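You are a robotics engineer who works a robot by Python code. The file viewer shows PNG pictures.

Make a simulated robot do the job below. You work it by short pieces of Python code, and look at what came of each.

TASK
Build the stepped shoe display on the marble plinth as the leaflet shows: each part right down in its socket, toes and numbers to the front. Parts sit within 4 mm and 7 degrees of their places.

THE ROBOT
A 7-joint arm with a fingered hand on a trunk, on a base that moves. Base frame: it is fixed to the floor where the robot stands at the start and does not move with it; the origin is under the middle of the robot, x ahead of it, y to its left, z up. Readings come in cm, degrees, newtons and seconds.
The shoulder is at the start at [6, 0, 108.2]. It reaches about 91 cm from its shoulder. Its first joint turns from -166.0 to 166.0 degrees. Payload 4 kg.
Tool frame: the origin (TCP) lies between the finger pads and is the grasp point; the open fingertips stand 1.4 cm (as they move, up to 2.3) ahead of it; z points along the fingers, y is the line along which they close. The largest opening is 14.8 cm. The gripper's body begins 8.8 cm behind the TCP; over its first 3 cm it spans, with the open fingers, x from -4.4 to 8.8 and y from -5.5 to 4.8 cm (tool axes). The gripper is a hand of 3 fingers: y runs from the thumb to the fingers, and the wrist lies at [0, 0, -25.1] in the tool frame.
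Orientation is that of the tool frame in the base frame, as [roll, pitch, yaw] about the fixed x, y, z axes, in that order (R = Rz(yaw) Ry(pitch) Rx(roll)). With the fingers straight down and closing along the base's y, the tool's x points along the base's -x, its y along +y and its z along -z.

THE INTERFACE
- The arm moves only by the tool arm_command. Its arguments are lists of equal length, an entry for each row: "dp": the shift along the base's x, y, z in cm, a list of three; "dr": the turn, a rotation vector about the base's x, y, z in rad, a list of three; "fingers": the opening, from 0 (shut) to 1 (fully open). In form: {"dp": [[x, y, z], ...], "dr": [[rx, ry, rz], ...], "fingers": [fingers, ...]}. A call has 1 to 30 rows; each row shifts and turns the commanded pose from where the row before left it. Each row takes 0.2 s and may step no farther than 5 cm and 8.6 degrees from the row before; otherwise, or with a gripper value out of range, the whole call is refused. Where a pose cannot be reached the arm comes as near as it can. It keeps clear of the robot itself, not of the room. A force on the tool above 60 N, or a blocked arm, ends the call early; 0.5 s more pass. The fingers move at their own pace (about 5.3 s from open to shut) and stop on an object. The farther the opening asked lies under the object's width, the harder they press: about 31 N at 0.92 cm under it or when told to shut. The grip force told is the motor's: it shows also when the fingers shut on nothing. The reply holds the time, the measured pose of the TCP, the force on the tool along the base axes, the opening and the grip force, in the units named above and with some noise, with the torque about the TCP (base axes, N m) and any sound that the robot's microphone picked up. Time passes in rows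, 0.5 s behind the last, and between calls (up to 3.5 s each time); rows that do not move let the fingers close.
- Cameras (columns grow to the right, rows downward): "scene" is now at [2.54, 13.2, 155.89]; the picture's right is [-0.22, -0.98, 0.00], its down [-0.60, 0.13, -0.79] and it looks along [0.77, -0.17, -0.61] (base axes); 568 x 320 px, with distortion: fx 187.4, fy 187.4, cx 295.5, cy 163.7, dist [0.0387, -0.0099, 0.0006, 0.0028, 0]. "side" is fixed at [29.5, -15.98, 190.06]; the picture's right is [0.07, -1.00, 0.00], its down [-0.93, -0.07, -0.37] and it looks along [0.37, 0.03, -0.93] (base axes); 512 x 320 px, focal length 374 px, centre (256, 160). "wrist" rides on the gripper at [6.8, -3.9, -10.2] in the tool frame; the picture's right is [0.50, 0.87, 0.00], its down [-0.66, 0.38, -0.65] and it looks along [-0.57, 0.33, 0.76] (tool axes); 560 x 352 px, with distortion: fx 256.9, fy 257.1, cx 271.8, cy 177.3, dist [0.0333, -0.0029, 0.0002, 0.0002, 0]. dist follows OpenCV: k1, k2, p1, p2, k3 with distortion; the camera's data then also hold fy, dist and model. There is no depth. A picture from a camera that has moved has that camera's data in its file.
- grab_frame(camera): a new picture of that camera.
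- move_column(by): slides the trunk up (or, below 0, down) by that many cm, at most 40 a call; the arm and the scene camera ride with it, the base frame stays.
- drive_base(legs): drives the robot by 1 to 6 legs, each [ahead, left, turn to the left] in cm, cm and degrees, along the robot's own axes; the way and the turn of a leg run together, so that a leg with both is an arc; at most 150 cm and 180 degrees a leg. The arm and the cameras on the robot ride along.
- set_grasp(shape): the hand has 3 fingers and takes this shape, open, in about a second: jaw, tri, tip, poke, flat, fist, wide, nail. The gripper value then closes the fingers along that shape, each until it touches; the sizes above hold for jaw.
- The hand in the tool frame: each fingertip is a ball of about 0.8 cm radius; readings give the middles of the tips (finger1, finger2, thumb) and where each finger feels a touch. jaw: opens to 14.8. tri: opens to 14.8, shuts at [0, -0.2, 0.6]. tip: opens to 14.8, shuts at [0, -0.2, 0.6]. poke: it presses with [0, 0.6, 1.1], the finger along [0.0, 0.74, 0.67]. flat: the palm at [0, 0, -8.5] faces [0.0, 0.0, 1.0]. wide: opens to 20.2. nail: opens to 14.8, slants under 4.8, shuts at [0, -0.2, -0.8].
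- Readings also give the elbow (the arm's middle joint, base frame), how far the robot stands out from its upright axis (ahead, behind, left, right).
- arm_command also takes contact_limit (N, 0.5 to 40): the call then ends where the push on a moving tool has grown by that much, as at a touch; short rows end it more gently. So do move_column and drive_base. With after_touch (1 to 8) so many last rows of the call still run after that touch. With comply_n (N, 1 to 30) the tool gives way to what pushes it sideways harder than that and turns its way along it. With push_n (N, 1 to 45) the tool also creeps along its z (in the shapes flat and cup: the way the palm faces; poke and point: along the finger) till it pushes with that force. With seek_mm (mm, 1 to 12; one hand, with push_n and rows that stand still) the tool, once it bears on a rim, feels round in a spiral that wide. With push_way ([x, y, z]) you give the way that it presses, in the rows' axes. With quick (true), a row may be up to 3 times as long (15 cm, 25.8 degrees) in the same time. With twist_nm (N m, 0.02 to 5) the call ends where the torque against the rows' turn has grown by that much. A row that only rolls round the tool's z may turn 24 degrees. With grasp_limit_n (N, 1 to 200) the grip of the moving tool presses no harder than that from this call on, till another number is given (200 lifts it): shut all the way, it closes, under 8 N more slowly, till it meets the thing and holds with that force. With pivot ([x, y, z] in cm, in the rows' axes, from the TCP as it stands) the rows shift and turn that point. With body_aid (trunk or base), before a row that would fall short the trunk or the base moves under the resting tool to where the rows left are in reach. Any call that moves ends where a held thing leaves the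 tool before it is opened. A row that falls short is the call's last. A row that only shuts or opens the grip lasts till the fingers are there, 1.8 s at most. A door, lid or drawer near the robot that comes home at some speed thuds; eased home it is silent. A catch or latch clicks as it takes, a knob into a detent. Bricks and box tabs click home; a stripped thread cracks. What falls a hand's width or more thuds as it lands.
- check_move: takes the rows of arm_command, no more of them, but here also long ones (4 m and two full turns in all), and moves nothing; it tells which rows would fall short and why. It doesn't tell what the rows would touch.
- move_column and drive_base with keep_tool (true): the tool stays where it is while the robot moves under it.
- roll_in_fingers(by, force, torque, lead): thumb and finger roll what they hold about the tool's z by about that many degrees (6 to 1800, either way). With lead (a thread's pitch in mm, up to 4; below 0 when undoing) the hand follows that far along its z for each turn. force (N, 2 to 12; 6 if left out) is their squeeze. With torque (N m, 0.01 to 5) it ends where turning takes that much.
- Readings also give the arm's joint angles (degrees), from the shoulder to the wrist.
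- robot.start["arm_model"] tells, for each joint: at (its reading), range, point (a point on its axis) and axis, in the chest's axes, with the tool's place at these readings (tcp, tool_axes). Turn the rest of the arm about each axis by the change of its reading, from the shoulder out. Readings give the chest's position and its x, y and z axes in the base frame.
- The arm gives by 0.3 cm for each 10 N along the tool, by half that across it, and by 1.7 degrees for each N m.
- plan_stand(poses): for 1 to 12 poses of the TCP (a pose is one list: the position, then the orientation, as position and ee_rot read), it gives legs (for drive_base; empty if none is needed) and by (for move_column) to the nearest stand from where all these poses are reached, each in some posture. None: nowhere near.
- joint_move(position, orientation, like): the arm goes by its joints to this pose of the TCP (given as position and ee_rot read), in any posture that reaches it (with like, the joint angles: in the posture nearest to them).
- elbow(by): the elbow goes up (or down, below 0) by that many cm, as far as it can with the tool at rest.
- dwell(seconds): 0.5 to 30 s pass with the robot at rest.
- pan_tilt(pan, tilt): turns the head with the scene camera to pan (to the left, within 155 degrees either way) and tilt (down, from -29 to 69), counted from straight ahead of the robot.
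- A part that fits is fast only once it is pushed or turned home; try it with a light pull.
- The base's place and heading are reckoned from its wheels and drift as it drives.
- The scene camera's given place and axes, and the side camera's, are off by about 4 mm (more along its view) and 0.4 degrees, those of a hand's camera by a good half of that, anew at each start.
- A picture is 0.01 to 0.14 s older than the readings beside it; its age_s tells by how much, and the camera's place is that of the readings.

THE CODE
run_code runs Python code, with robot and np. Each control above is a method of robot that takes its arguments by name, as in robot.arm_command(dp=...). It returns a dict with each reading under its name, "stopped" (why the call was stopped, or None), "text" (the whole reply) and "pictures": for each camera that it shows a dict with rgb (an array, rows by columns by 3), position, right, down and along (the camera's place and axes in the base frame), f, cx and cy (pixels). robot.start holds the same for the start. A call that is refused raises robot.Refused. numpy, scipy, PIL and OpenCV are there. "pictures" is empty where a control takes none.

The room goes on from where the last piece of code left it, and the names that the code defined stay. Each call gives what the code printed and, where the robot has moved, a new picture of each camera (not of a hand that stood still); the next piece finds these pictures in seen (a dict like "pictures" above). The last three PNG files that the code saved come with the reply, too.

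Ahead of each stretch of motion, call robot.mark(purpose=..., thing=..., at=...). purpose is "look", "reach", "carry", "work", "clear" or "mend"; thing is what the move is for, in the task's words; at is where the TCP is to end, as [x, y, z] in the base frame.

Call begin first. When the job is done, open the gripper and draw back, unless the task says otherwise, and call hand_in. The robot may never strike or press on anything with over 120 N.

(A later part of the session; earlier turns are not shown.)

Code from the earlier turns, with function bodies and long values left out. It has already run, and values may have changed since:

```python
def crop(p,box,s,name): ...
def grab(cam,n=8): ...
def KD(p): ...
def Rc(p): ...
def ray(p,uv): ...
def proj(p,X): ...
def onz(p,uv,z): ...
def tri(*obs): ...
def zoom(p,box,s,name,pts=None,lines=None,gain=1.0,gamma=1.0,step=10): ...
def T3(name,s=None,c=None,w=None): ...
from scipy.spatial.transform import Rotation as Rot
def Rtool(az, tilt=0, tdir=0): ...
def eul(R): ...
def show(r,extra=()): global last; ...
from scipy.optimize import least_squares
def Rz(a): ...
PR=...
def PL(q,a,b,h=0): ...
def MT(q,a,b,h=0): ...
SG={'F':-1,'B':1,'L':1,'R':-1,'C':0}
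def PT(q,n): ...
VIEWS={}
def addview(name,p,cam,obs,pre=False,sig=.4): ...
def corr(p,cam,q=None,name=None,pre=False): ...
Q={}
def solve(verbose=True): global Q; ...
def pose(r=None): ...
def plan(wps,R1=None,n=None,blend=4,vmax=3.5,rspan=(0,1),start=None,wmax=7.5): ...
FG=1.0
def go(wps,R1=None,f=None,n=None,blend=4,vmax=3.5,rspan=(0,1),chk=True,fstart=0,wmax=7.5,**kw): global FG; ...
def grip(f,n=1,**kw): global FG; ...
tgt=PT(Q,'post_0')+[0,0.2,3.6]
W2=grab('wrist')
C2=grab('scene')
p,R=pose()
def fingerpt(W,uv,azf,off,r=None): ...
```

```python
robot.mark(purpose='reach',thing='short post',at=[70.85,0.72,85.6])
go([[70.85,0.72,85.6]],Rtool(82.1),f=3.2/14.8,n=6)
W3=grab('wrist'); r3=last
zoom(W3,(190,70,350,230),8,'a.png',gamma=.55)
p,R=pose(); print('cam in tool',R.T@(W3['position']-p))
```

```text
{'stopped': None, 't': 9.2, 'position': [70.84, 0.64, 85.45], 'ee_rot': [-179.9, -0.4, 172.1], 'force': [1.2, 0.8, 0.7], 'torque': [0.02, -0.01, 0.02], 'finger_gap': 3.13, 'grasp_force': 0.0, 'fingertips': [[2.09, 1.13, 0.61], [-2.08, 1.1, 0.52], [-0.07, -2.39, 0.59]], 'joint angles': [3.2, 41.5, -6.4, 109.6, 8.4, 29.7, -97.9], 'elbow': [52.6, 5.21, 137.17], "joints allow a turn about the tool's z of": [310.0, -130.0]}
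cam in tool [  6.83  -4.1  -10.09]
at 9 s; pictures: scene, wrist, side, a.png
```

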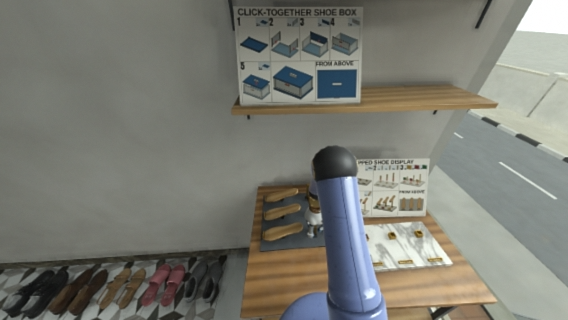

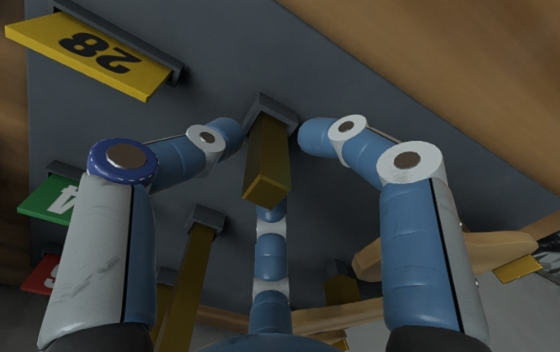

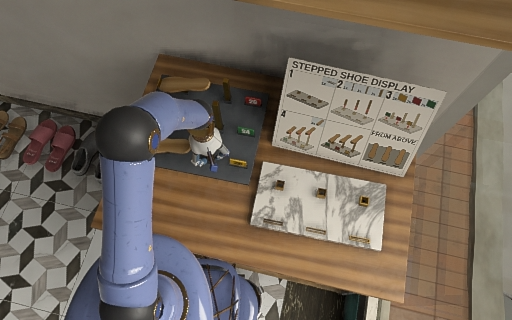

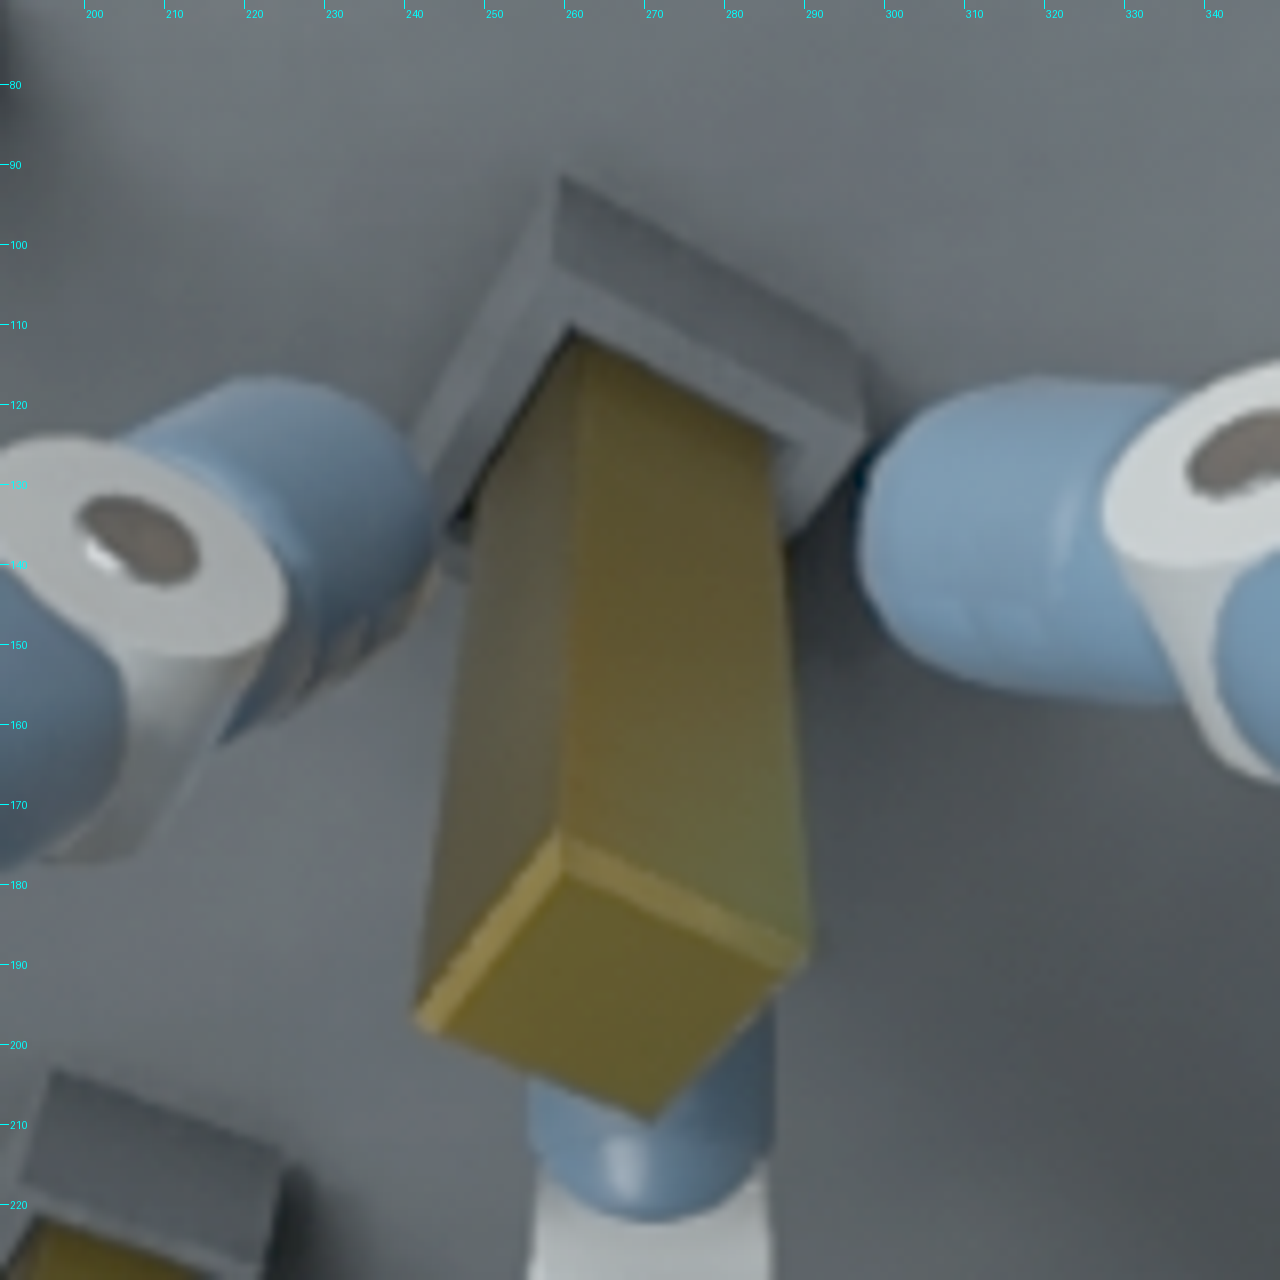

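```python
addview('W3',W3,'wrist',{'post_0_FL':(291,189),'post_0_BL':(271.3,210.2),'post_0_BR':(240.7,197),'post_0_FR':(259.4,174),'hold_0_FR':(258,102.2),'hold_0_FL':(298,124),'hold_0_FRb':(259.6,90.9),'hold_1_FRb':(196,202.7),'hold_1_FLb':(224.8,213.3),'hold_1_FR':(191.6,217),'hold_1_FL':(222.2,227.5)})
solve()
for n in ('post_0','post_1','post_2','sock_0','sock_1','sock_2','tag_2'): print(n,PT(Q,n))
print('post in tool',R.T@(PT(Q,'post_0')-p))
print(proj(corr(W3,'wrist'),[p+R@np.array(f) for f in last['fingertips']]))
zoom(W3,(0,0,200,110),7,'a.png',gamma=.6)
zoom(W3,(310,215,560,352),6,'b.png',gamma=.6)
```

```text
S0 rms 0.20 {}
C0 rms 0.32 {}
W0 rms 0.34 {'mat_FR': (-0.2, 1.2), 'tag_2_CL': (-0.2, -0.8)}
W1 rms 0.28 {}
C1 rms 0.23 {}
W2 rms 0.33 {'post_0_FL': (-0.9, 0.2)}
C2 rms 0.23 {}
W3 rms 0.40 {'post_0_BL': (0.9, 0.0), 'post_0_BR': (0.4, 0.9), 'post_0_FR': (-1.1, -0.1)}
px 58.55(0.26), py -32.92(0.25), pyaw -7.59(0.20), pz 82.36(0.32), pa 9.94(0.06), pb 18.86(0.08), sa 3.06(0.06), pitch 12.45(0.07), sh 2.14(0.07), sw 1.17(0.02), ta -8.11(0.09), th 0.87(0.17), tlw 2.79(0.03), tla 0.48(0.09), mx 82.34(0.29), my 4.77(0.26), myaw -8.02(0.17), mz 80.89(0.30), ma 16.30(0.09), mb 18.76(0.08), row 10.93(0.05), r0 0.08(0.08), postb -5.87(0.06), tagb -14.38(0.07), tagw 2.53(0.02), tagh 4.22(0.05), L0 6.81(0.05), L1 16.76(0.09), L2 11.88(0.09), hw 1.29(0.01), hh 1.54(0.03), pw 0.79(0.01), dx 0.09(0.15), dy -0.21(0.16), dyaw -0.05(0.11), wristr0 0.10(0.10), wristt0 0.16(0.23), wristr1 0.03(0.12), wristt1 0.04(0.21), wristr2 -0.10(0.14), wristt2 -0.05(0.28), scener0 -0.16(0.22), scenet0 0.32(0.37), scener1 0.31(0.23), scenet1 0.08(0.33), scener2 -0.18(0.18), scenet2 0.29(0.37), sider0 -0.43(0.20), sidet0 -0.13(0.33), sider1 0.18(0.18), sidet1 -0.06(0.35), sider2 0.30(0.19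), sidet2 0.08(0.35)
post_0 [70.78  0.47 87.7 ]
post_1 [81.6  -1.05 97.65]
post_2 [92.42 -2.58 92.77]
sock_0 [ 63.23 -20.98  84.51]
sock_1 [ 61.59 -33.32  84.51]
sock_2 [ 59.94 -45.66  84.51]
tag_2 [ 91.23 -11.01  85.11]
post in tool [ 0.05 -0.18 -2.25]
[[312.28 137.74]
 [269.12 192.  ]
 [227.73 139.52]]
at 9 s; pictures: a.png, b.png
```

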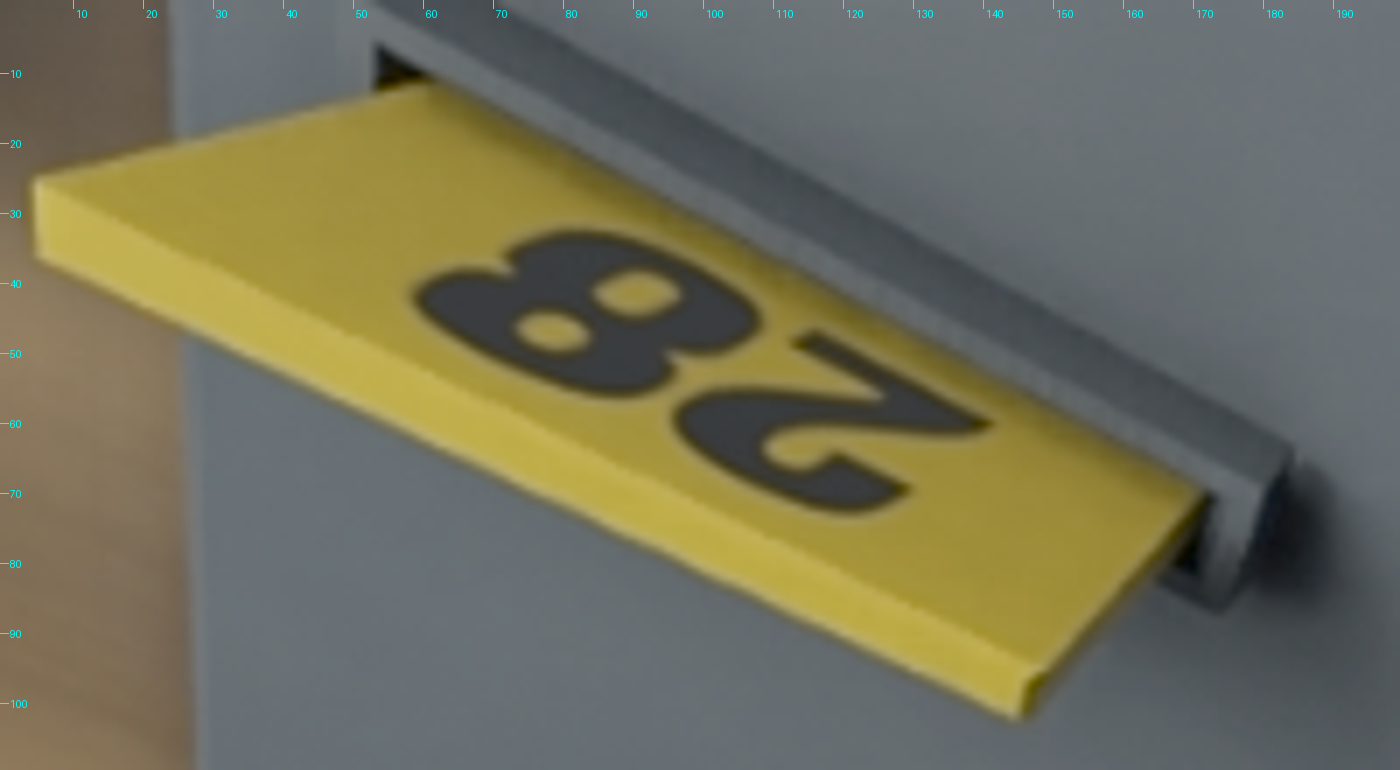

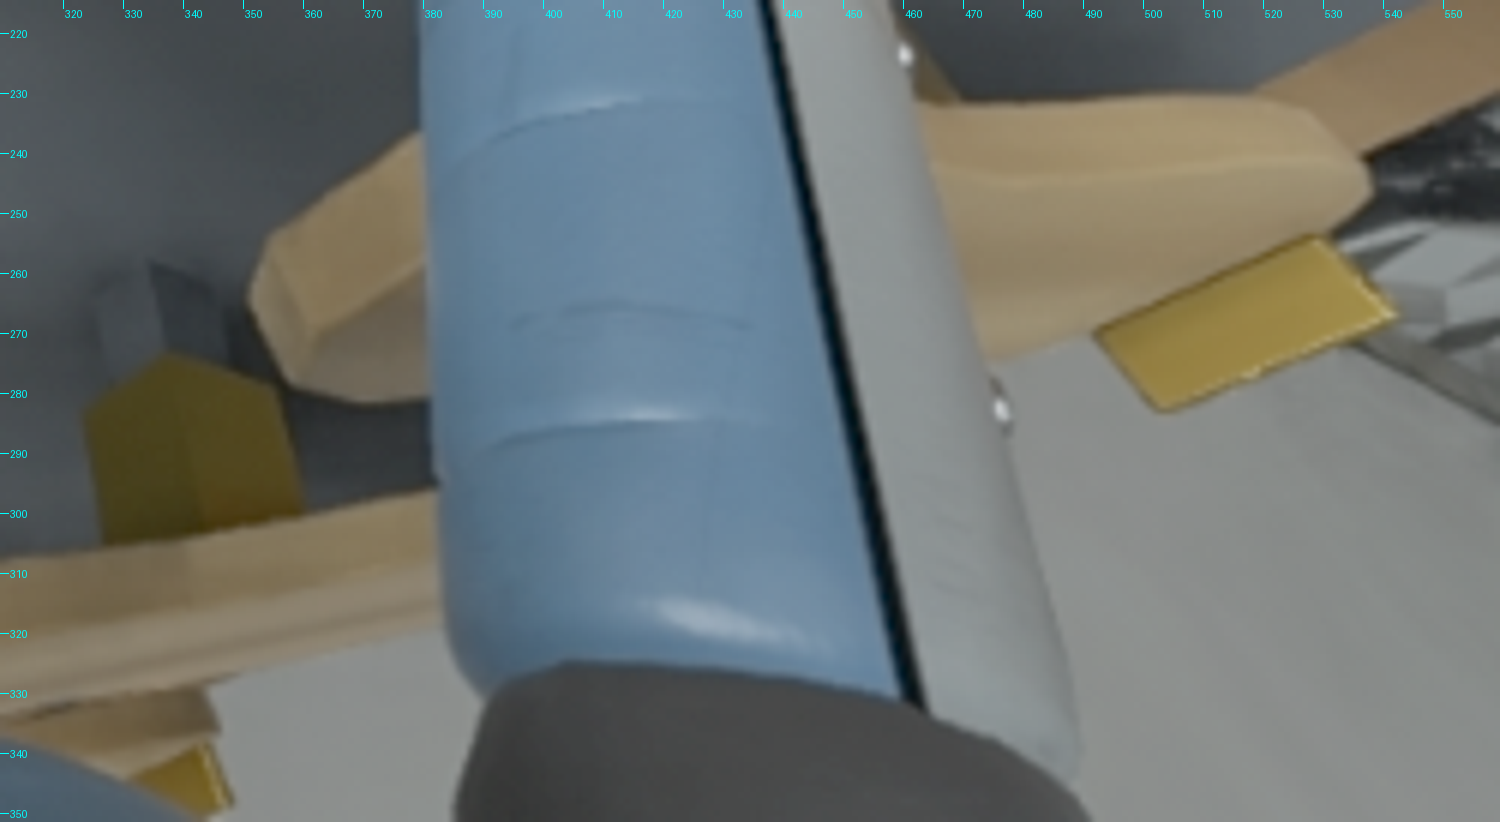

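```python
r=grip(0,n=1,grasp_limit_n=18); print(r['text'])
W4=grab('wrist')
zoom(W4,(190,70,350,230),7,'a.png',gamma=.55)
```

```text
{'stopped': None, 't': 10.6, 'position': [70.85, 0.65, 85.46], 'ee_rot': [-179.9, -0.3, 172.3], 'force': [-0.5, -0.4, 0.3], 'mean force': [0.2, -0.06, 0.14], 'torque': [0.02, 0.01, 0.0], 'finger_gap': 1.57, 'grasp_force': 17.9, 'fingertips': [[1.31, 0.68, 0.64], [-1.31, 0.74, 0.63], [0.03, -1.49, 0.5]], 'touch': [[0.71, 0.67, 0.52], [-0.81, 0.58, 0.61], [-0.01, -1.03, 0.51]], 'joint angles': [3.2, 41.5, -6.4, 109.6, 8.5, 29.7, -97.9], 'elbow': [52.6, 5.21, 137.17], "joints allow a turn about the tool's z of": [310.0, -130.0]}
t: 10.6
position: [70.85, 0.65, 85.46]
ee_rot: [-179.9, -0.3, 172.3]
force: [-0.5, -0.4, 0.3]
mean force: [0.2, -0.06, 0.14]
torque: [0.02, 0.01, 0.0]
finger_gap: 1.57
grasp_force: 17.9
shape: jaw
fingertips: [[1.31, 0.68, 0.64], [-1.31, 0.74, 0.63], [0.03, -1.49, 0.5]]
touch: [[0.71, 0.67, 0.52], [-0.81, 0.58, 0.61], [-0.01, -1.03, 0.51]]
joint angles: [3.2, 41.5, -6.4, 109.6, 8.5, 29.7, -97.9]
elbow: [52.6, 5.21, 137.17]
joints allow a turn about the tool's z of: [310.0, -130.0]
trunk travel left (down, up): [-57.7, 1.3]
robot x, y, heading: [21.87, 6.91, -0.2]
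stands out: [54.9, 35.4, 32.2, 31.3]
chest position: [21.57, 7.39, 114.21]
chest axes: [[1.0, -0.0049, -0.0001], [0.0049, 1.0, 0.0], [0.0001, 0.0, 1.0]]
head pan, tilt: [-12.5, 37.7]
at 11 s; pictures: scene, wrist, side, a.png
```

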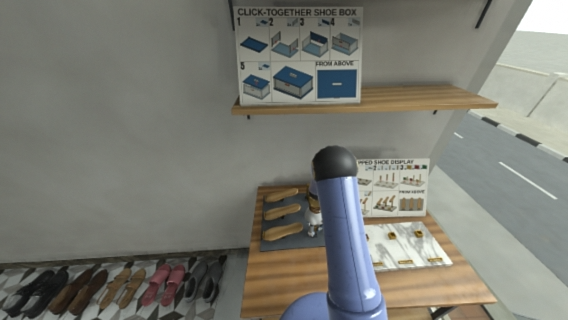

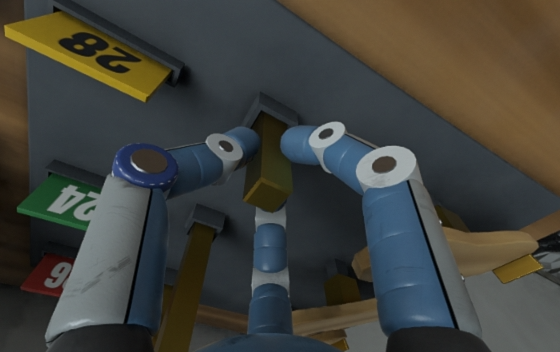

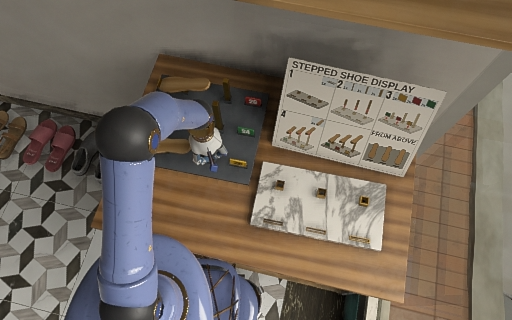

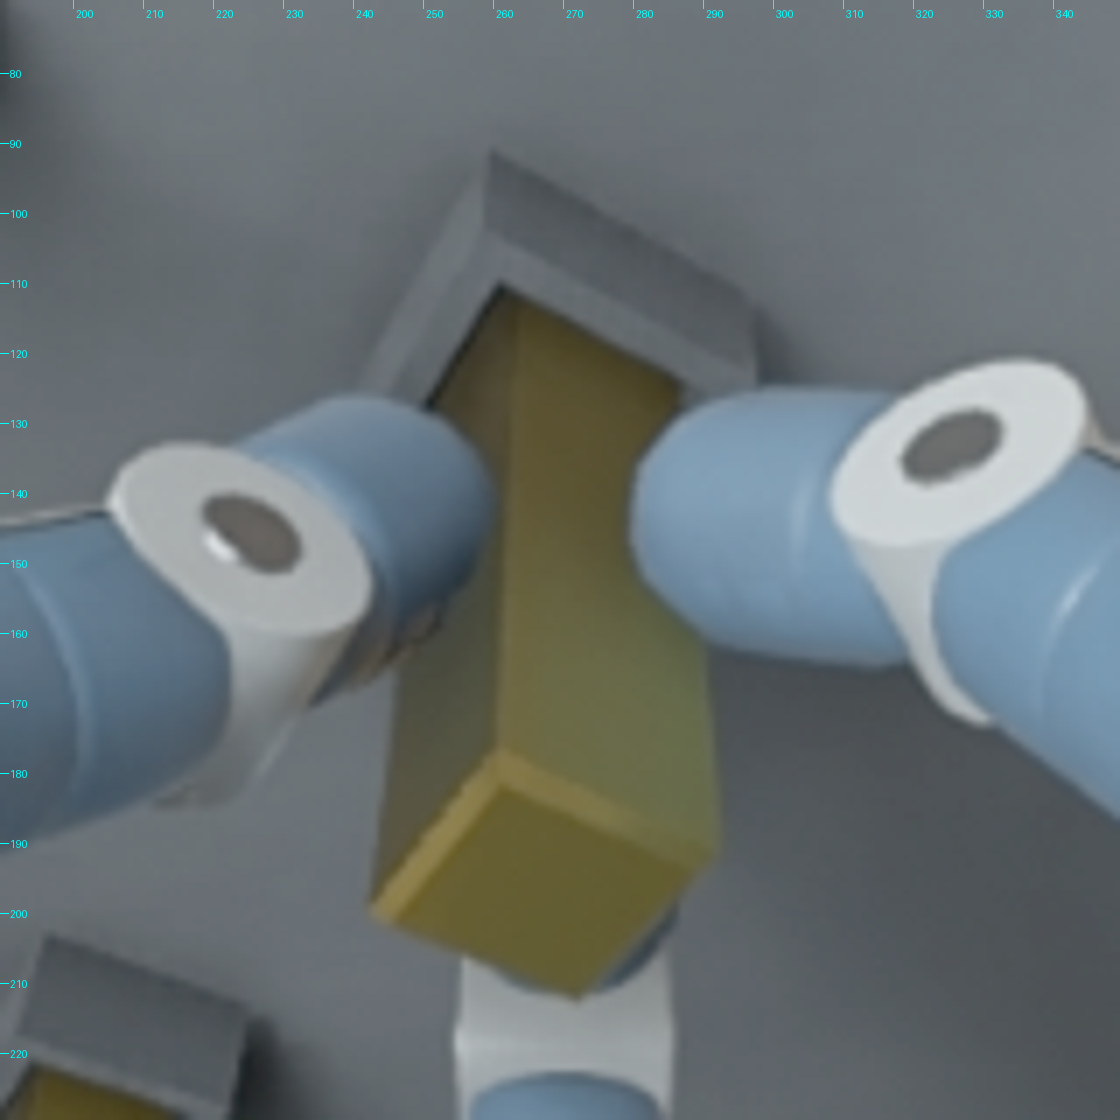

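```python
robot.mark(purpose='carry',thing='short post',at=[63.27,-20.85,87.0])
p,R=pose()
go([[p[0],p[1],93.5],[63.27,-20.85,93.5],[63.27,-20.85,90.7]],Rtool(82.5),n=18,blend=[4.5,2.5])
W5=grab('wrist');S5=grab('side');C5=grab('scene'); r5=last
zoom(W5,(200,60,340,220),8,'a.png',gamma=.6)
```

```text
{'stopped': None, 't': 14.7, 'position': [63.27, -20.99, 90.98], 'ee_rot': [179.9, 0.1, 172.3], 'force': [0.7, -1.1, -0.4], 'torque': [0.0, 0.0, -0.03], 'finger_gap': 1.45, 'grasp_force': 18.0, 'fingertips': [[1.28, 0.33, 0.51], [-1.25, 0.3, 0.43], [0.0, -0.7, 0.16]], 'touch': [[0.85, 0.32, 0.53], [-0.78, 0.3, 0.33], [0.02, -0.23, 0.25]], 'joint angles': [30.5, 36.3, -9.7, 106.2, 9.5, 38.3, -128.4], 'elbow': [47.18, -5.04, 139.36], "joints allow a turn about the tool's z of": [340.0, -100.0]}
at 15 s; pictures: scene, wrist, side, a.png
```

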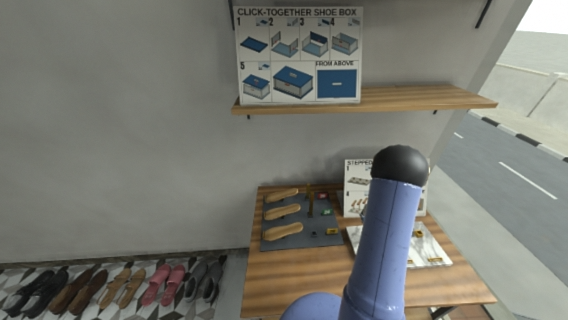

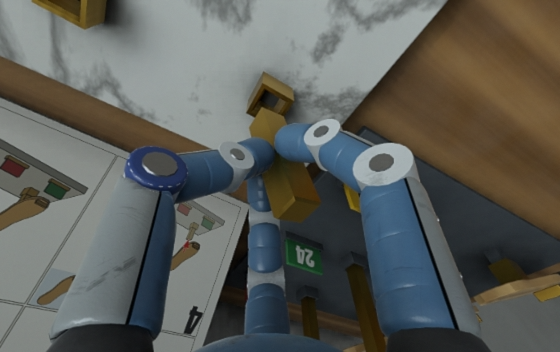

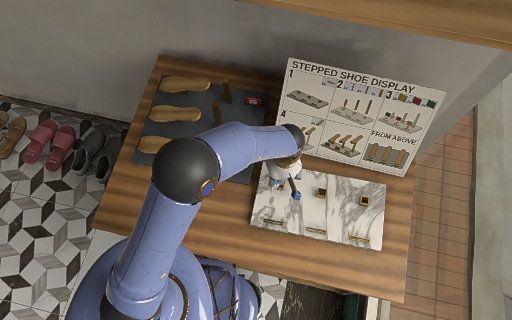

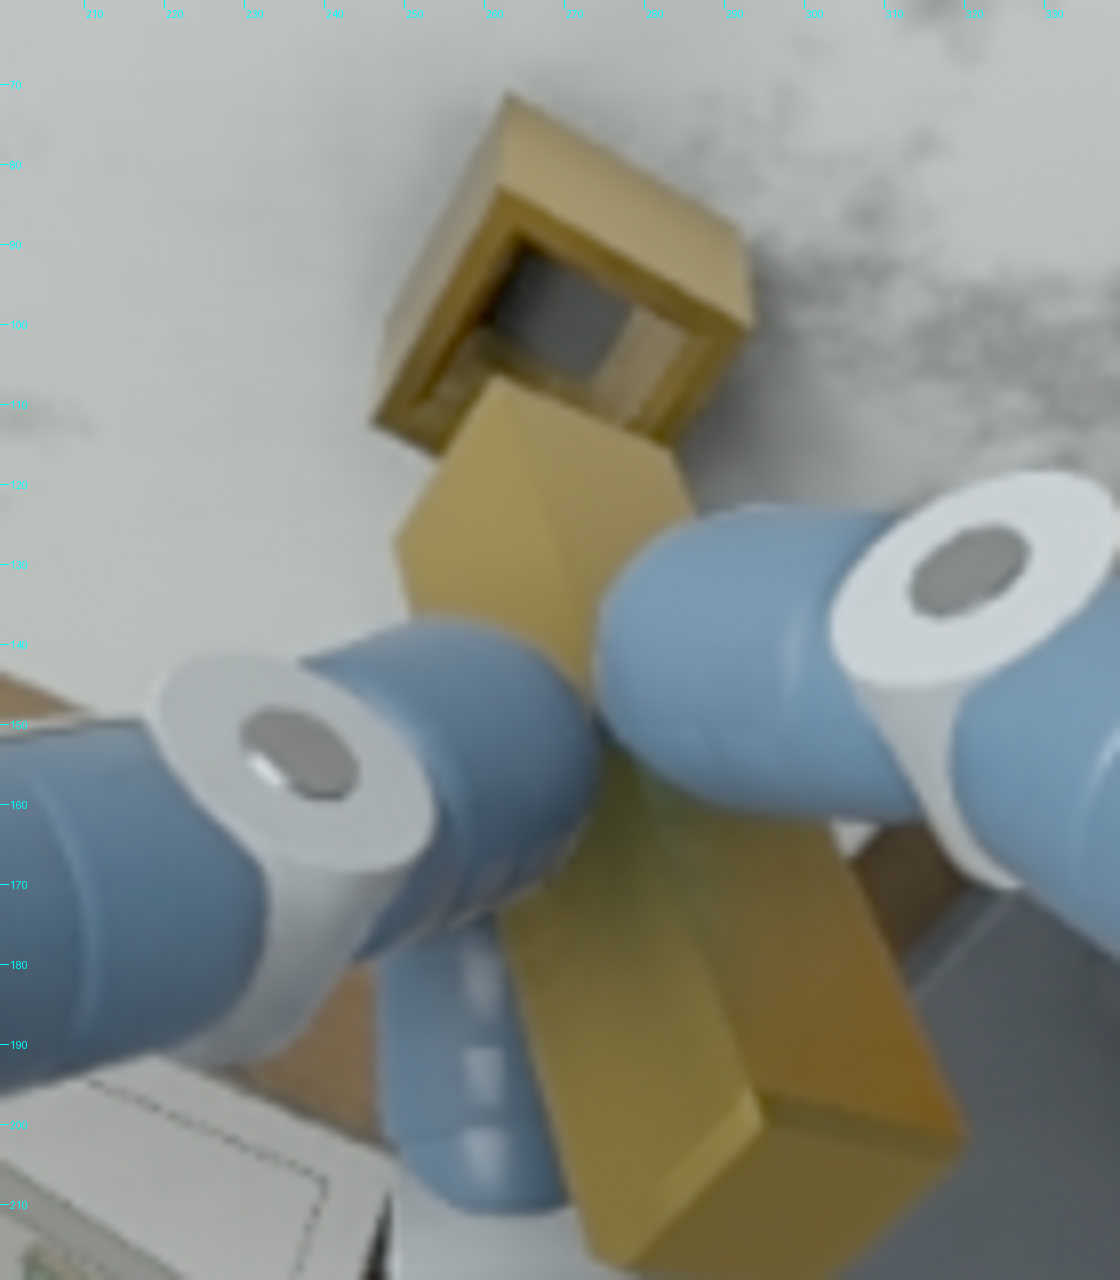

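```python
zoom(W5,(255,175,335,235),12,'a.png',gamma=.55)
zoom(W5,(0,0,130,50),9,'b.png',gamma=.6)
addview('W5',W5,'wrist',{'sock_0_FR':(261.8,82.4),'sock_0_FL':(293.8,100.2),'sock_0_BR':(245.7,112.4),'sock_0_FRb':(263,70.5),'sock_0_FLb':(292.2,87.8)})
solve()
for n in ('sock_0','sock_1','sock_2'): print(n,PT(Q,n))
def fitpose(views,p0,R0,extra=None,sig=.4):
    # views: list of (picture, model points, pixels)
    def res(x):
        R=Rot.from_rotvec(x[3:]).as_matrix()@R0; p=p0+x[:3]
        out=[(proj(W,p+np.array(M)@R.T)-np.array(uv)).ravel()/sig for W,M,uv in views]
        if extra: out.append(np.atleast_1d(extra(p,R)))
        return np.concatenate(out)
    s=least_squares(res,np.zeros(6)); sd=np.sqrt(np.diag(np.linalg.inv(s.jac.T@s.jac)))
    print('res',s.fun*sig,'sd',sd[:3],np.degrees(sd[3:]))
    return p0+s.x[:3],Rot.from_rotvec(s.x[3:]).as_matrix()@R0
def postpts(L,names,h=.8,ch=.08):
    return [[SG[n[0]]*h,SG[n[1]]*h,ch if n.endswith('b') else L-ch] for n in names]
p,R=pose(); Wc=corr(W5,'wrist',name='W5')
ob={'FRb':(261.3,106.2),'FLb':(283.2,115.4),'BRb':(248.3,127.3),'FR':(293.8,196),'FL':(320.5,200.5),'BR':(273.5,216.3)}
for L in (6.9,7.0):
    pp,Rp=fitpose([(Wc,postpts(L,ob),list(ob.values()))],p-[0,0,4.6],Rz(-7.5))
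    print(L,'bottom',pp,'rot',Rot.from_matrix(Rp).as_euler('xyz',degrees=True),'in tool',R.T@(pp-p),R.T@Rp[:,2], R.T@(pp+Rp[:,2]*4-p))
```

```text
S0 rms 0.20 {}
C0 rms 0.32 {}
W0 rms 0.37 {'mat_FR': (-0.1, 1.1), 'tag_2_CL': (-0.2, -0.8)}
W1 rms 0.30 {'sock_0_FL': (0.9, -0.3)}
C1 rms 0.23 {}
W2 rms 0.34 {'post_0_FL': (-0.9, 0.3)}
C2 rms 0.24 {}
W3 rms 0.41 {'post_0_BR': (0.3, 0.9), 'post_0_FR': (-1.2, -0.1)}
W5 rms 0.29 {}
px 58.60(0.25), py -32.99(0.24), pyaw -7.47(0.19), pz 82.42(0.29), pa 9.94(0.05), pb 18.86(0.07), sa 3.08(0.06), pitch 12.45(0.06), sh 2.14(0.05), sw 1.21(0.01), ta -8.10(0.08), th 0.85(0.17), tlw 2.79(0.03), tla 0.49(0.09), mx 82.31(0.29), my 4.73(0.25), myaw -7.90(0.15), mz 80.93(0.29), ma 16.30(0.09), mb 18.75(0.07), row 10.94(0.05), r0 0.08(0.08), postb -5.85(0.06), tagb -14.37(0.07), tagw 2.53(0.02), tagh 4.24(0.05), L0 6.81(0.05), L1 16.77(0.08), L2 11.89(0.09), hw 1.29(0.01), hh 1.54(0.03), pw 0.79(0.01), dx 0.13(0.13), dy -0.30(0.15), dyaw -0.03(0.11), wristr0 0.09(0.10), wristt0 0.15(0.22), wristr1 0.05(0.11), wristt1 0.01(0.21), wristr2 -0.22(0.13), wristt2 -0.10(0.28), scener0 -0.16(0.22), scenet0 0.36(0.38), scener1 0.27(0.23), scenet1 0.08(0.33), scener2 -0.29(0.18), scenet2 0.29(0.35), sider0 -0.44(0.20), sidet0 -0.15(0.33), sider1 0.19(0.18), sidet1 -0.06(0.35), sider2 0.20(0.17), sidet2 0.03(0.34)
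sock_0 [ 63.28 -21.05  84.56]
sock_1 [ 61.66 -33.39  84.56]
sock_2 [ 60.04 -45.74  84.56]
res [-0.08  0.26 -0.37 -0.05  0.31 -0.39 -0.33 -0.57  0.08  0.61  0.38  0.12] sd [0.03 0.02 0.06] [0.28 0.34 0.59]
6.9 bottom [ 63.29 -21.28  86.71] rot [-15.79   0.07  -8.82] in tool [-0.05 -0.3   4.27] [-0.01  0.27 -0.96] [-0.08  0.8   0.43]
res [-0.08  0.26 -0.51 -0.02  0.44 -0.46 -0.37 -0.68  0.08  0.7   0.44  0.18] sd [0.03 0.02 0.06] [0.28 0.33 0.59]
7.0 bottom [ 63.35 -21.26  86.59] rot [-15.38  -0.3   -8.7 ] in tool [-0.11 -0.27  4.39] [-0.    0.27 -0.96] [-0.11  0.8   0.54]
at 15 s; pictures: a.png, b.png
```

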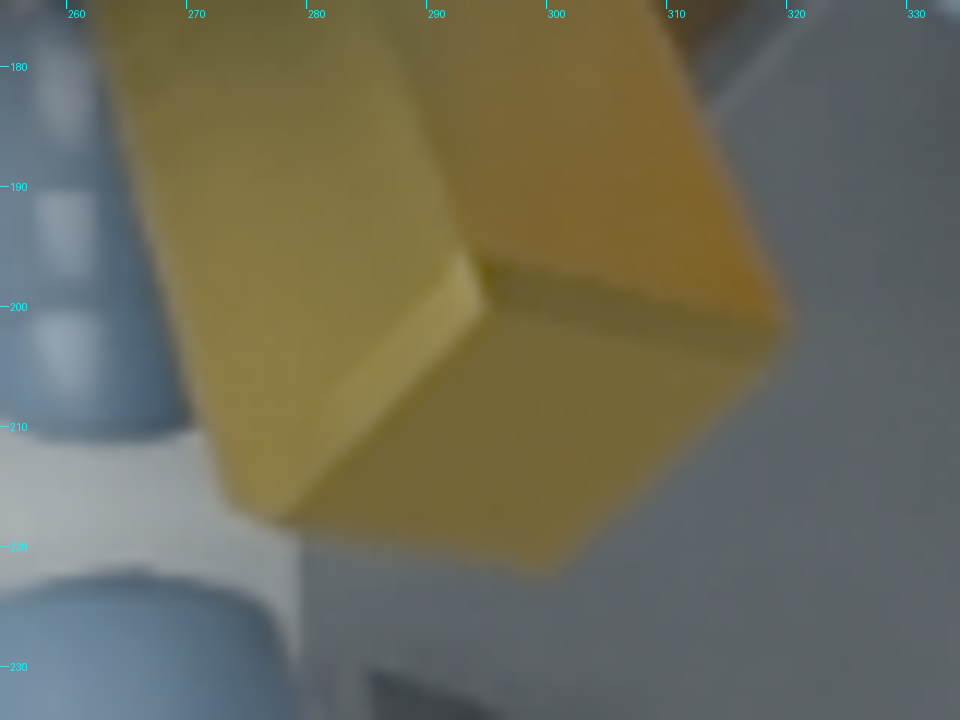

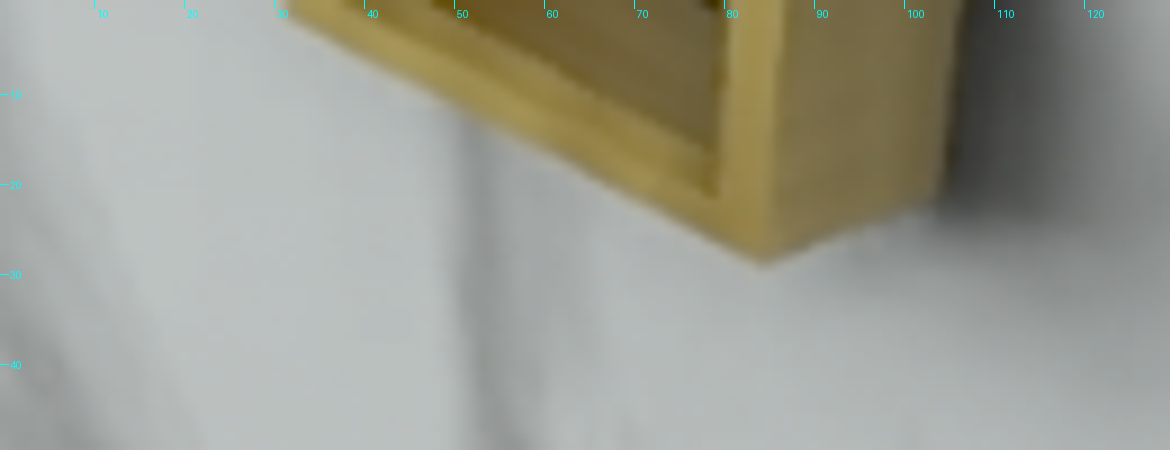

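```python
VIEWS['W5']['obs'].update({'sock_1_BL':(84.6,29.3),'sock_1_BLb':(103.6,21.8)})
solve(False)
for n in ('sock_0','sock_1','sock_2'): print(n,PT(Q,n))
Wc=corr(W5,'wrist',name='W5')
pp,Rp=fitpose([(Wc,postpts(6.9,ob),list(ob.values()))],p-[0,0,4.6],Rz(-7.5))
def tool_for(po,Ro,pt,Rt):
    p,R=pose(); D=Rt@Ro.T; return np.array(pt)+D@(p-po),D@R
pt,Rt=tool_for(pp,Rp,PT(Q,'sock_0')+[0,0,.6],Rz(Q['pyaw'])); print(pt,eul(Rt))
robot.mark(purpose='carry',thing='short post',at=(pt-[0,0,2.7]).tolist())
go([pt],Rt,n=6)
W6=grab('wrist'); r6=last
zoom(W6,(200,70,340,230),8,'a.png',gamma=.6)
```

```text
S0 rms 0.20 {}
C0 rms 0.32 {}
W0 rms 0.37 {'mat_FR': (-0.1, 1.1), 'tag_2_CL': (-0.2, -0.9)}
W1 rms 0.30 {'sock_0_FL': (0.9, -0.3)}
C1 rms 0.23 {}
W2 rms 0.35 {'post_0_FL': (-0.9, 0.3), 'tag_0_CL': (-0.0, 0.8)}
C2 rms 0.23 {}
W3 rms 0.41 {'post_0_BR': (0.3, 0.9), 'post_0_FR': (-1.2, -0.1)}
W5 rms 0.22 {}
sock_0 [ 63.25 -21.04  84.59]
sock_1 [ 61.65 -33.41  84.59]
sock_2 [ 60.04 -45.78  84.59]
res [-0.08  0.26 -0.37 -0.05  0.31 -0.39 -0.33 -0.57  0.08  0.61  0.38  0.12] sd [0.03 0.02 0.06] [0.28 0.34 0.59]
[ 63.08 -21.93  89.4 ] [np.float64(164.1263239090262), np.float64(0.4767975621584113), np.float64(173.67145180177326)]
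{'stopped': None, 't': 16.4, 'position': [62.99, -21.82, 89.33], 'ee_rot': [163.9, 0.5, 173.6], 'force': [-0.7, -0.4, -0.3], 'torque': [-0.03, 0.0, 0.01], 'finger_gap': 1.46, 'grasp_force': 18.1, 'fingertips': [[1.33, 0.43, 0.38], [-1.39, 0.26, 0.35], [0.0, -0.7, 0.16]], 'touch': [[0.85, 0.36, 0.43], [-0.78, 0.33, 0.37], [0.03, -0.2, 0.25]], 'joint angles': [45.1, 44.3, -1.2, 95.5, 17.2, 51.7, -142.1], 'elbow': [45.97, -11.52, 135.5], "joints allow a turn about the tool's z of": [350.0, -90.0]}
at 16 s; pictures: scene, wrist, side, a.png
```

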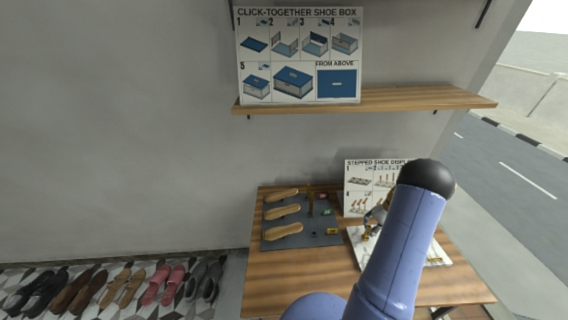

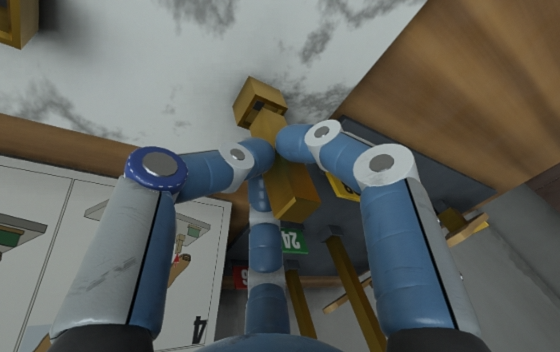

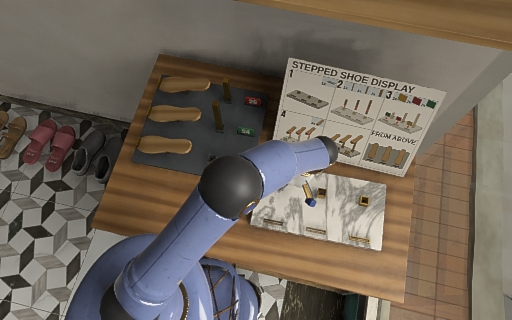

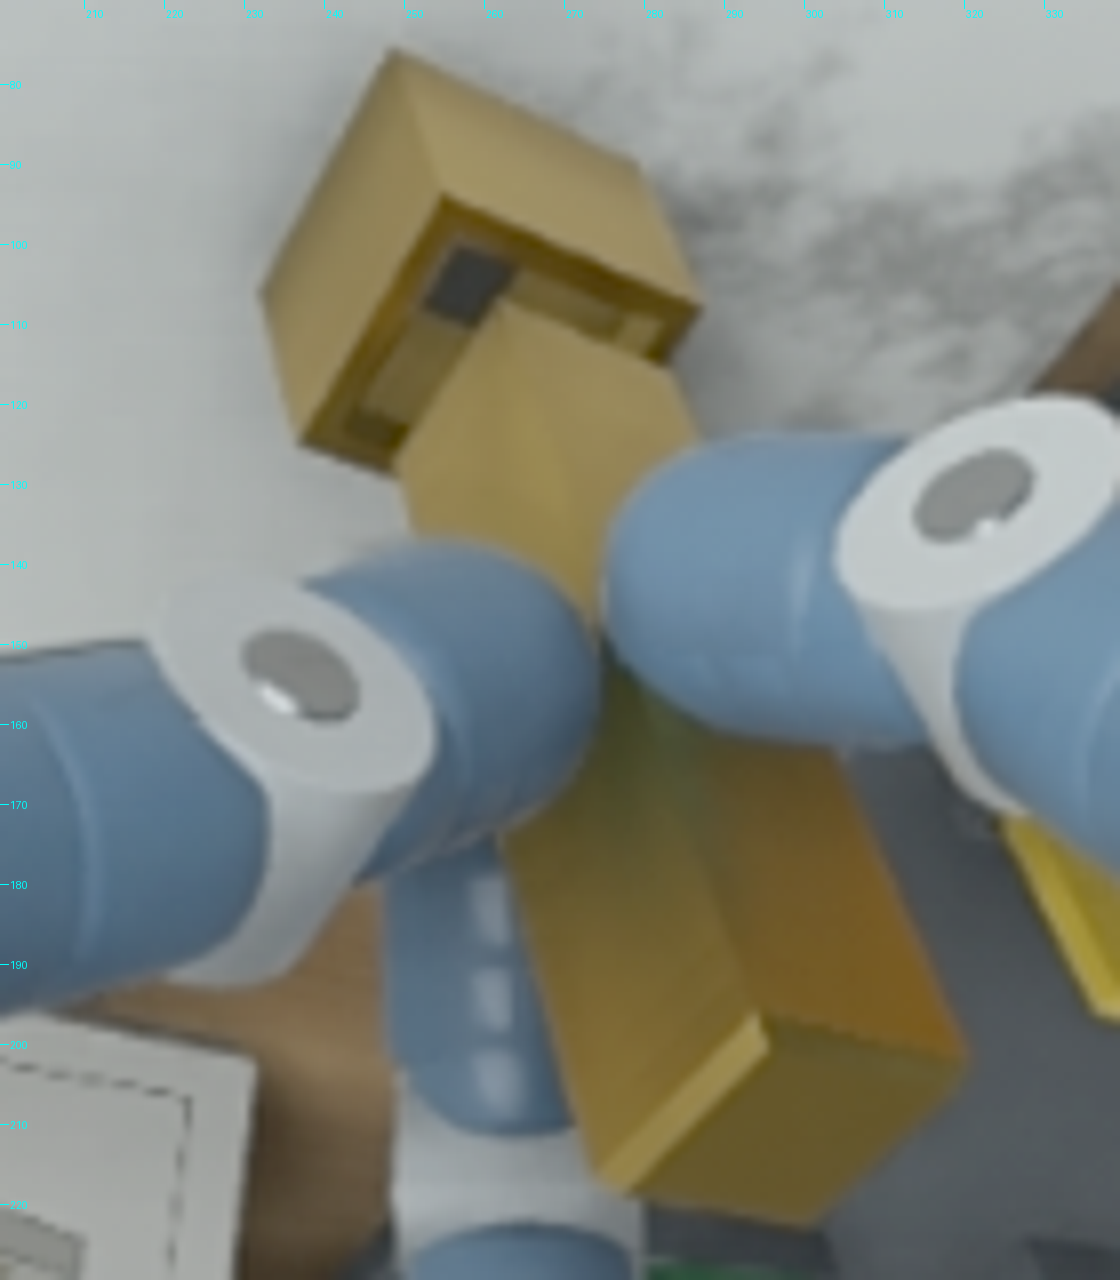

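```python
addview('W6',W6,'wrist',{'sock_0_FR':(254.9,93.3),'sock_0_FL':(287.6,107.8),'sock_0_BR':(236.6,124.7),'sock_0_FRb':(248.5,75),'sock_0_FLb':(279.3,89.8),'sock_0_BRb':(231.5,106)})
solve(False)
p,R=pose(); Wc=corr(W6,'wrist',name='W6')
ob={'FRb':(261.6,106.6),'FLb':(283.4,115.9),'BRb':(248.6,127.7),'FR':(293.9,196),'FL':(320.9,200.9),'BR':(273.8,216.6)}
for L in (6.8,6.9):
    pp,Rp=fitpose([(Wc,postpts(L,ob),list(ob.values()))],p-[0,0,4.6],Rz(-7.5))
    print(pp,Rot.from_matrix(Rp).as_euler('xyz',degrees=True),PT(Q,'sock_0'),Q['pyaw'],Q['sw'],Q['sh'])
```

```text
S0 rms 0.20 {}
C0 rms 0.32 {}
W0 rms 0.37 {'mat_FR': (-0.1, 1.1), 'tag_2_CL': (-0.2, -0.9)}
W1 rms 0.31 {'sock_0_FL': (1.0, -0.3)}
C1 rms 0.23 {}
W2 rms 0.34 {'post_0_FL': (-0.9, 0.3)}
C2 rms 0.23 {}
W3 rms 0.41 {'post_0_BR': (0.3, 0.9), 'post_0_FR': (-1.2, -0.1)}
W5 rms 0.19 {}
W6 rms 0.19 {}
res [-0.09  0.27 -0.13 -0.11  0.14 -0.26 -0.15 -0.35  0.04  0.38  0.19  0.06] sd [0.04 0.03 0.06] [0.29 0.33 0.59]
[ 63.18 -20.94  85.04] [ 0.2   0.14 -7.47] [ 63.27 -21.02  84.47] -7.444474525697766 1.2153583114093254 2.143488716184981
res [-0.1   0.27 -0.27 -0.08  0.27 -0.33 -0.2  -0.46  0.04  0.47  0.25  0.12] sd [0.04 0.03 0.06] [0.28 0.32 0.59]
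[ 63.25 -20.89  84.93] [ 0.62 -0.25 -7.46] [ 63.27 -21.02  84.47] -7.444474525697766 1.2153583114093254 2.143488716184981
at 16 s; pictures: none, as the robot has not moved
```

```python
p,R=pose()
robot.mark(purpose='carry',thing='short post',at=(p+[.07,-.1,-2.7]).tolist())
dp=[[.07,-.1,-.25]]+[[0,0,-.35]]*6+[[0,0,-.2]]*3
r=robot.arm_command(dp=dp,dr=[[0,0,0]]*len(dp),fingers=[0]*len(dp),contact_limit=5); show(r)
W7=grab('wrist'); zoom(W7,(200,70,340,230),7,'a.png',gamma=.6)
```

```text
{'stopped': "stopped in row 10: the force on the tool changed by as much as was asked; the commanded pose now lies on the row's line, as far along as the tool got", 't': 19.0, 'position': [63.1, -21.9, 86.64], 'ee_rot': [163.8, 0.5, 173.6], 'force': [0.2, -0.4, 2.0], 'torque': [-0.01, 0.03, 0.0], 'finger_gap': 1.46, 'grasp_force': 18.1, 'fingertips': [[1.33, 0.43, 0.38], [-1.39, 0.26, 0.35], [0.0, -0.7, 0.16]], 'touch': [[0.77, 0.38, 0.51], [-0.79, 0.24, 0.44], [0.03, -0.21, 0.29]], 'joint angles': [45.6, 47.7, -0.5, 94.9, 17.4, 48.9, -142.7], 'elbow': [46.5, -12.29, 134.18], "joints allow a turn about the tool's z of": [350.0, -80.0], 'stopped in row 10': "the force on the tool changed by as much as was asked; the commanded pose now lies on the row's line, as far along as the tool got"}
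at 19 s; pictures: scene, wrist, side, a.png
```

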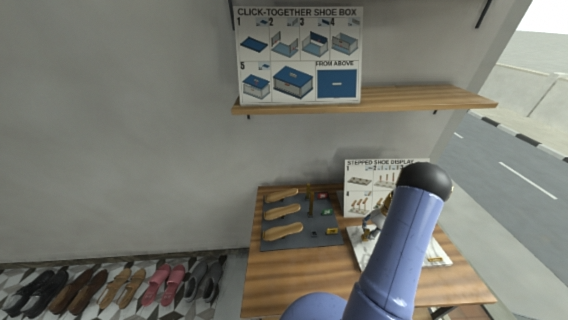

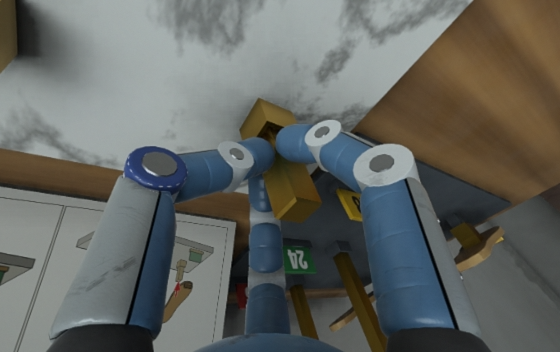

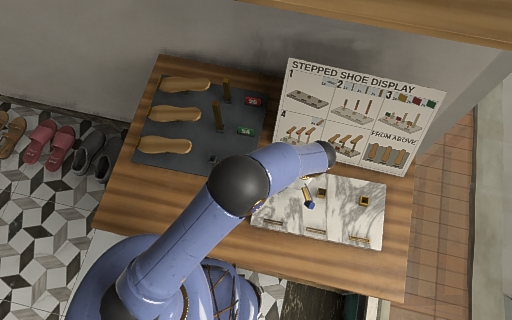

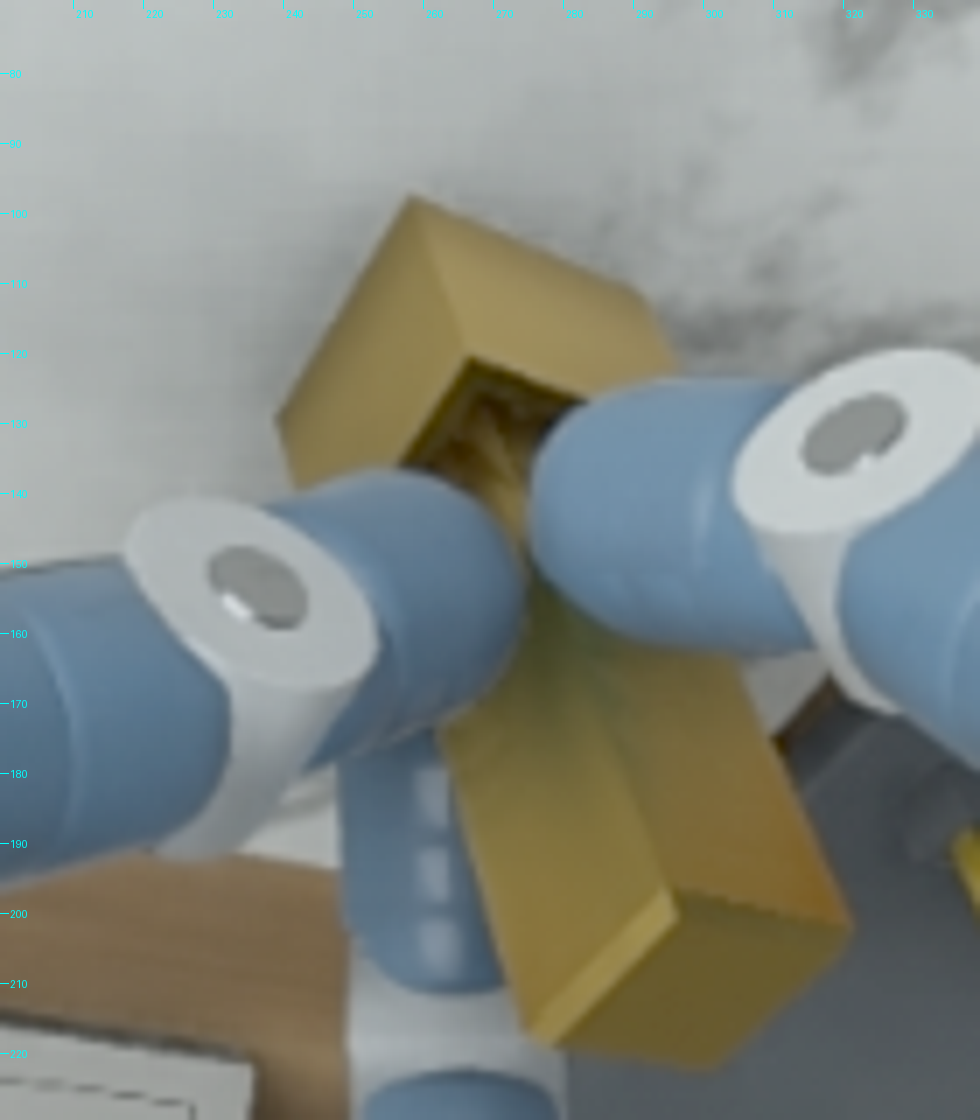

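```python
p,R=pose()
robot.mark(purpose='clear',thing='short post',at=[p[0],p[1],94])
grip(4.2/14.8)
tp=PT(Q,'post_1'); print(tp)
robot.mark(purpose='reach',thing='tall post',at=[tp[0],tp[1],91.5])
go([[p[0],p[1],99.5],[tp[0],tp[1],100.6]],Rtool(37.1),n=20,blend=7,rspan=(.15,1))
W8=grab('wrist');S8=grab('side');C8=grab('scene'); r8=last
Wc=corr(W8,'wrist')
zoom(W8,(220,0,330,160),8,'a.png',gamma=.55,pts=proj(Wc,[PT(Q,n) for n in ('post_1_FL','post_1_FR','post_1_BL','post_1_BR','hold_1_FL','hold_1_FR','hold_1_FLb','hold_1_FRb')]))
zoom(C8,(340,205,430,280),10,'b.png')
```

```text
{'stopped': None, 't': 20.6, 'position': [63.11, -21.89, 86.62], 'ee_rot': [163.8, 0.5, 173.6], 'force': [-0.1, -0.3, 0.0], 'mean force': [-0.02, -0.14, 0.63], 'torque': [0.02, 0.02, 0.02], 'finger_gap': 4.11, 'grasp_force': 0.1, 'fingertips': [[2.63, 1.36, 0.55], [-2.49, 1.35, 0.59], [0.08, -2.86, 0.56]], 'joint angles': [45.6, 47.7, -0.5, 94.9, 17.4, 48.9, -142.7], 'elbow': [46.62, -12.51, 134.17], "joints allow a turn about the tool's z of": [350.0, -80.0]}
[81.61 -1.06 97.58]
{'stopped': None, 't': 24.9, 'position': [81.62, -1.08, 100.5], 'ee_rot': [-179.7, 0.2, 127.1], 'force': [-0.3, 1.3, 0.2], 'torque': [-0.02, 0.02, 0.0], 'finger_gap': 4.16, 'grasp_force': 0.1, 'fingertips': [[2.63, 1.36, 0.55], [-2.49, 1.35, 0.59], [-0.02, -2.88, 0.53]], 'joint angles': [-0.4, 40.7, -14.0, 78.0, 9.9, 62.6, -52.3], 'elbow': [52.38, 6.5, 137.05], "joints allow a turn about the tool's z of": [250.0, -160.0]}
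at 25 s; pictures: scene, wrist, side, a.png, b.png
```

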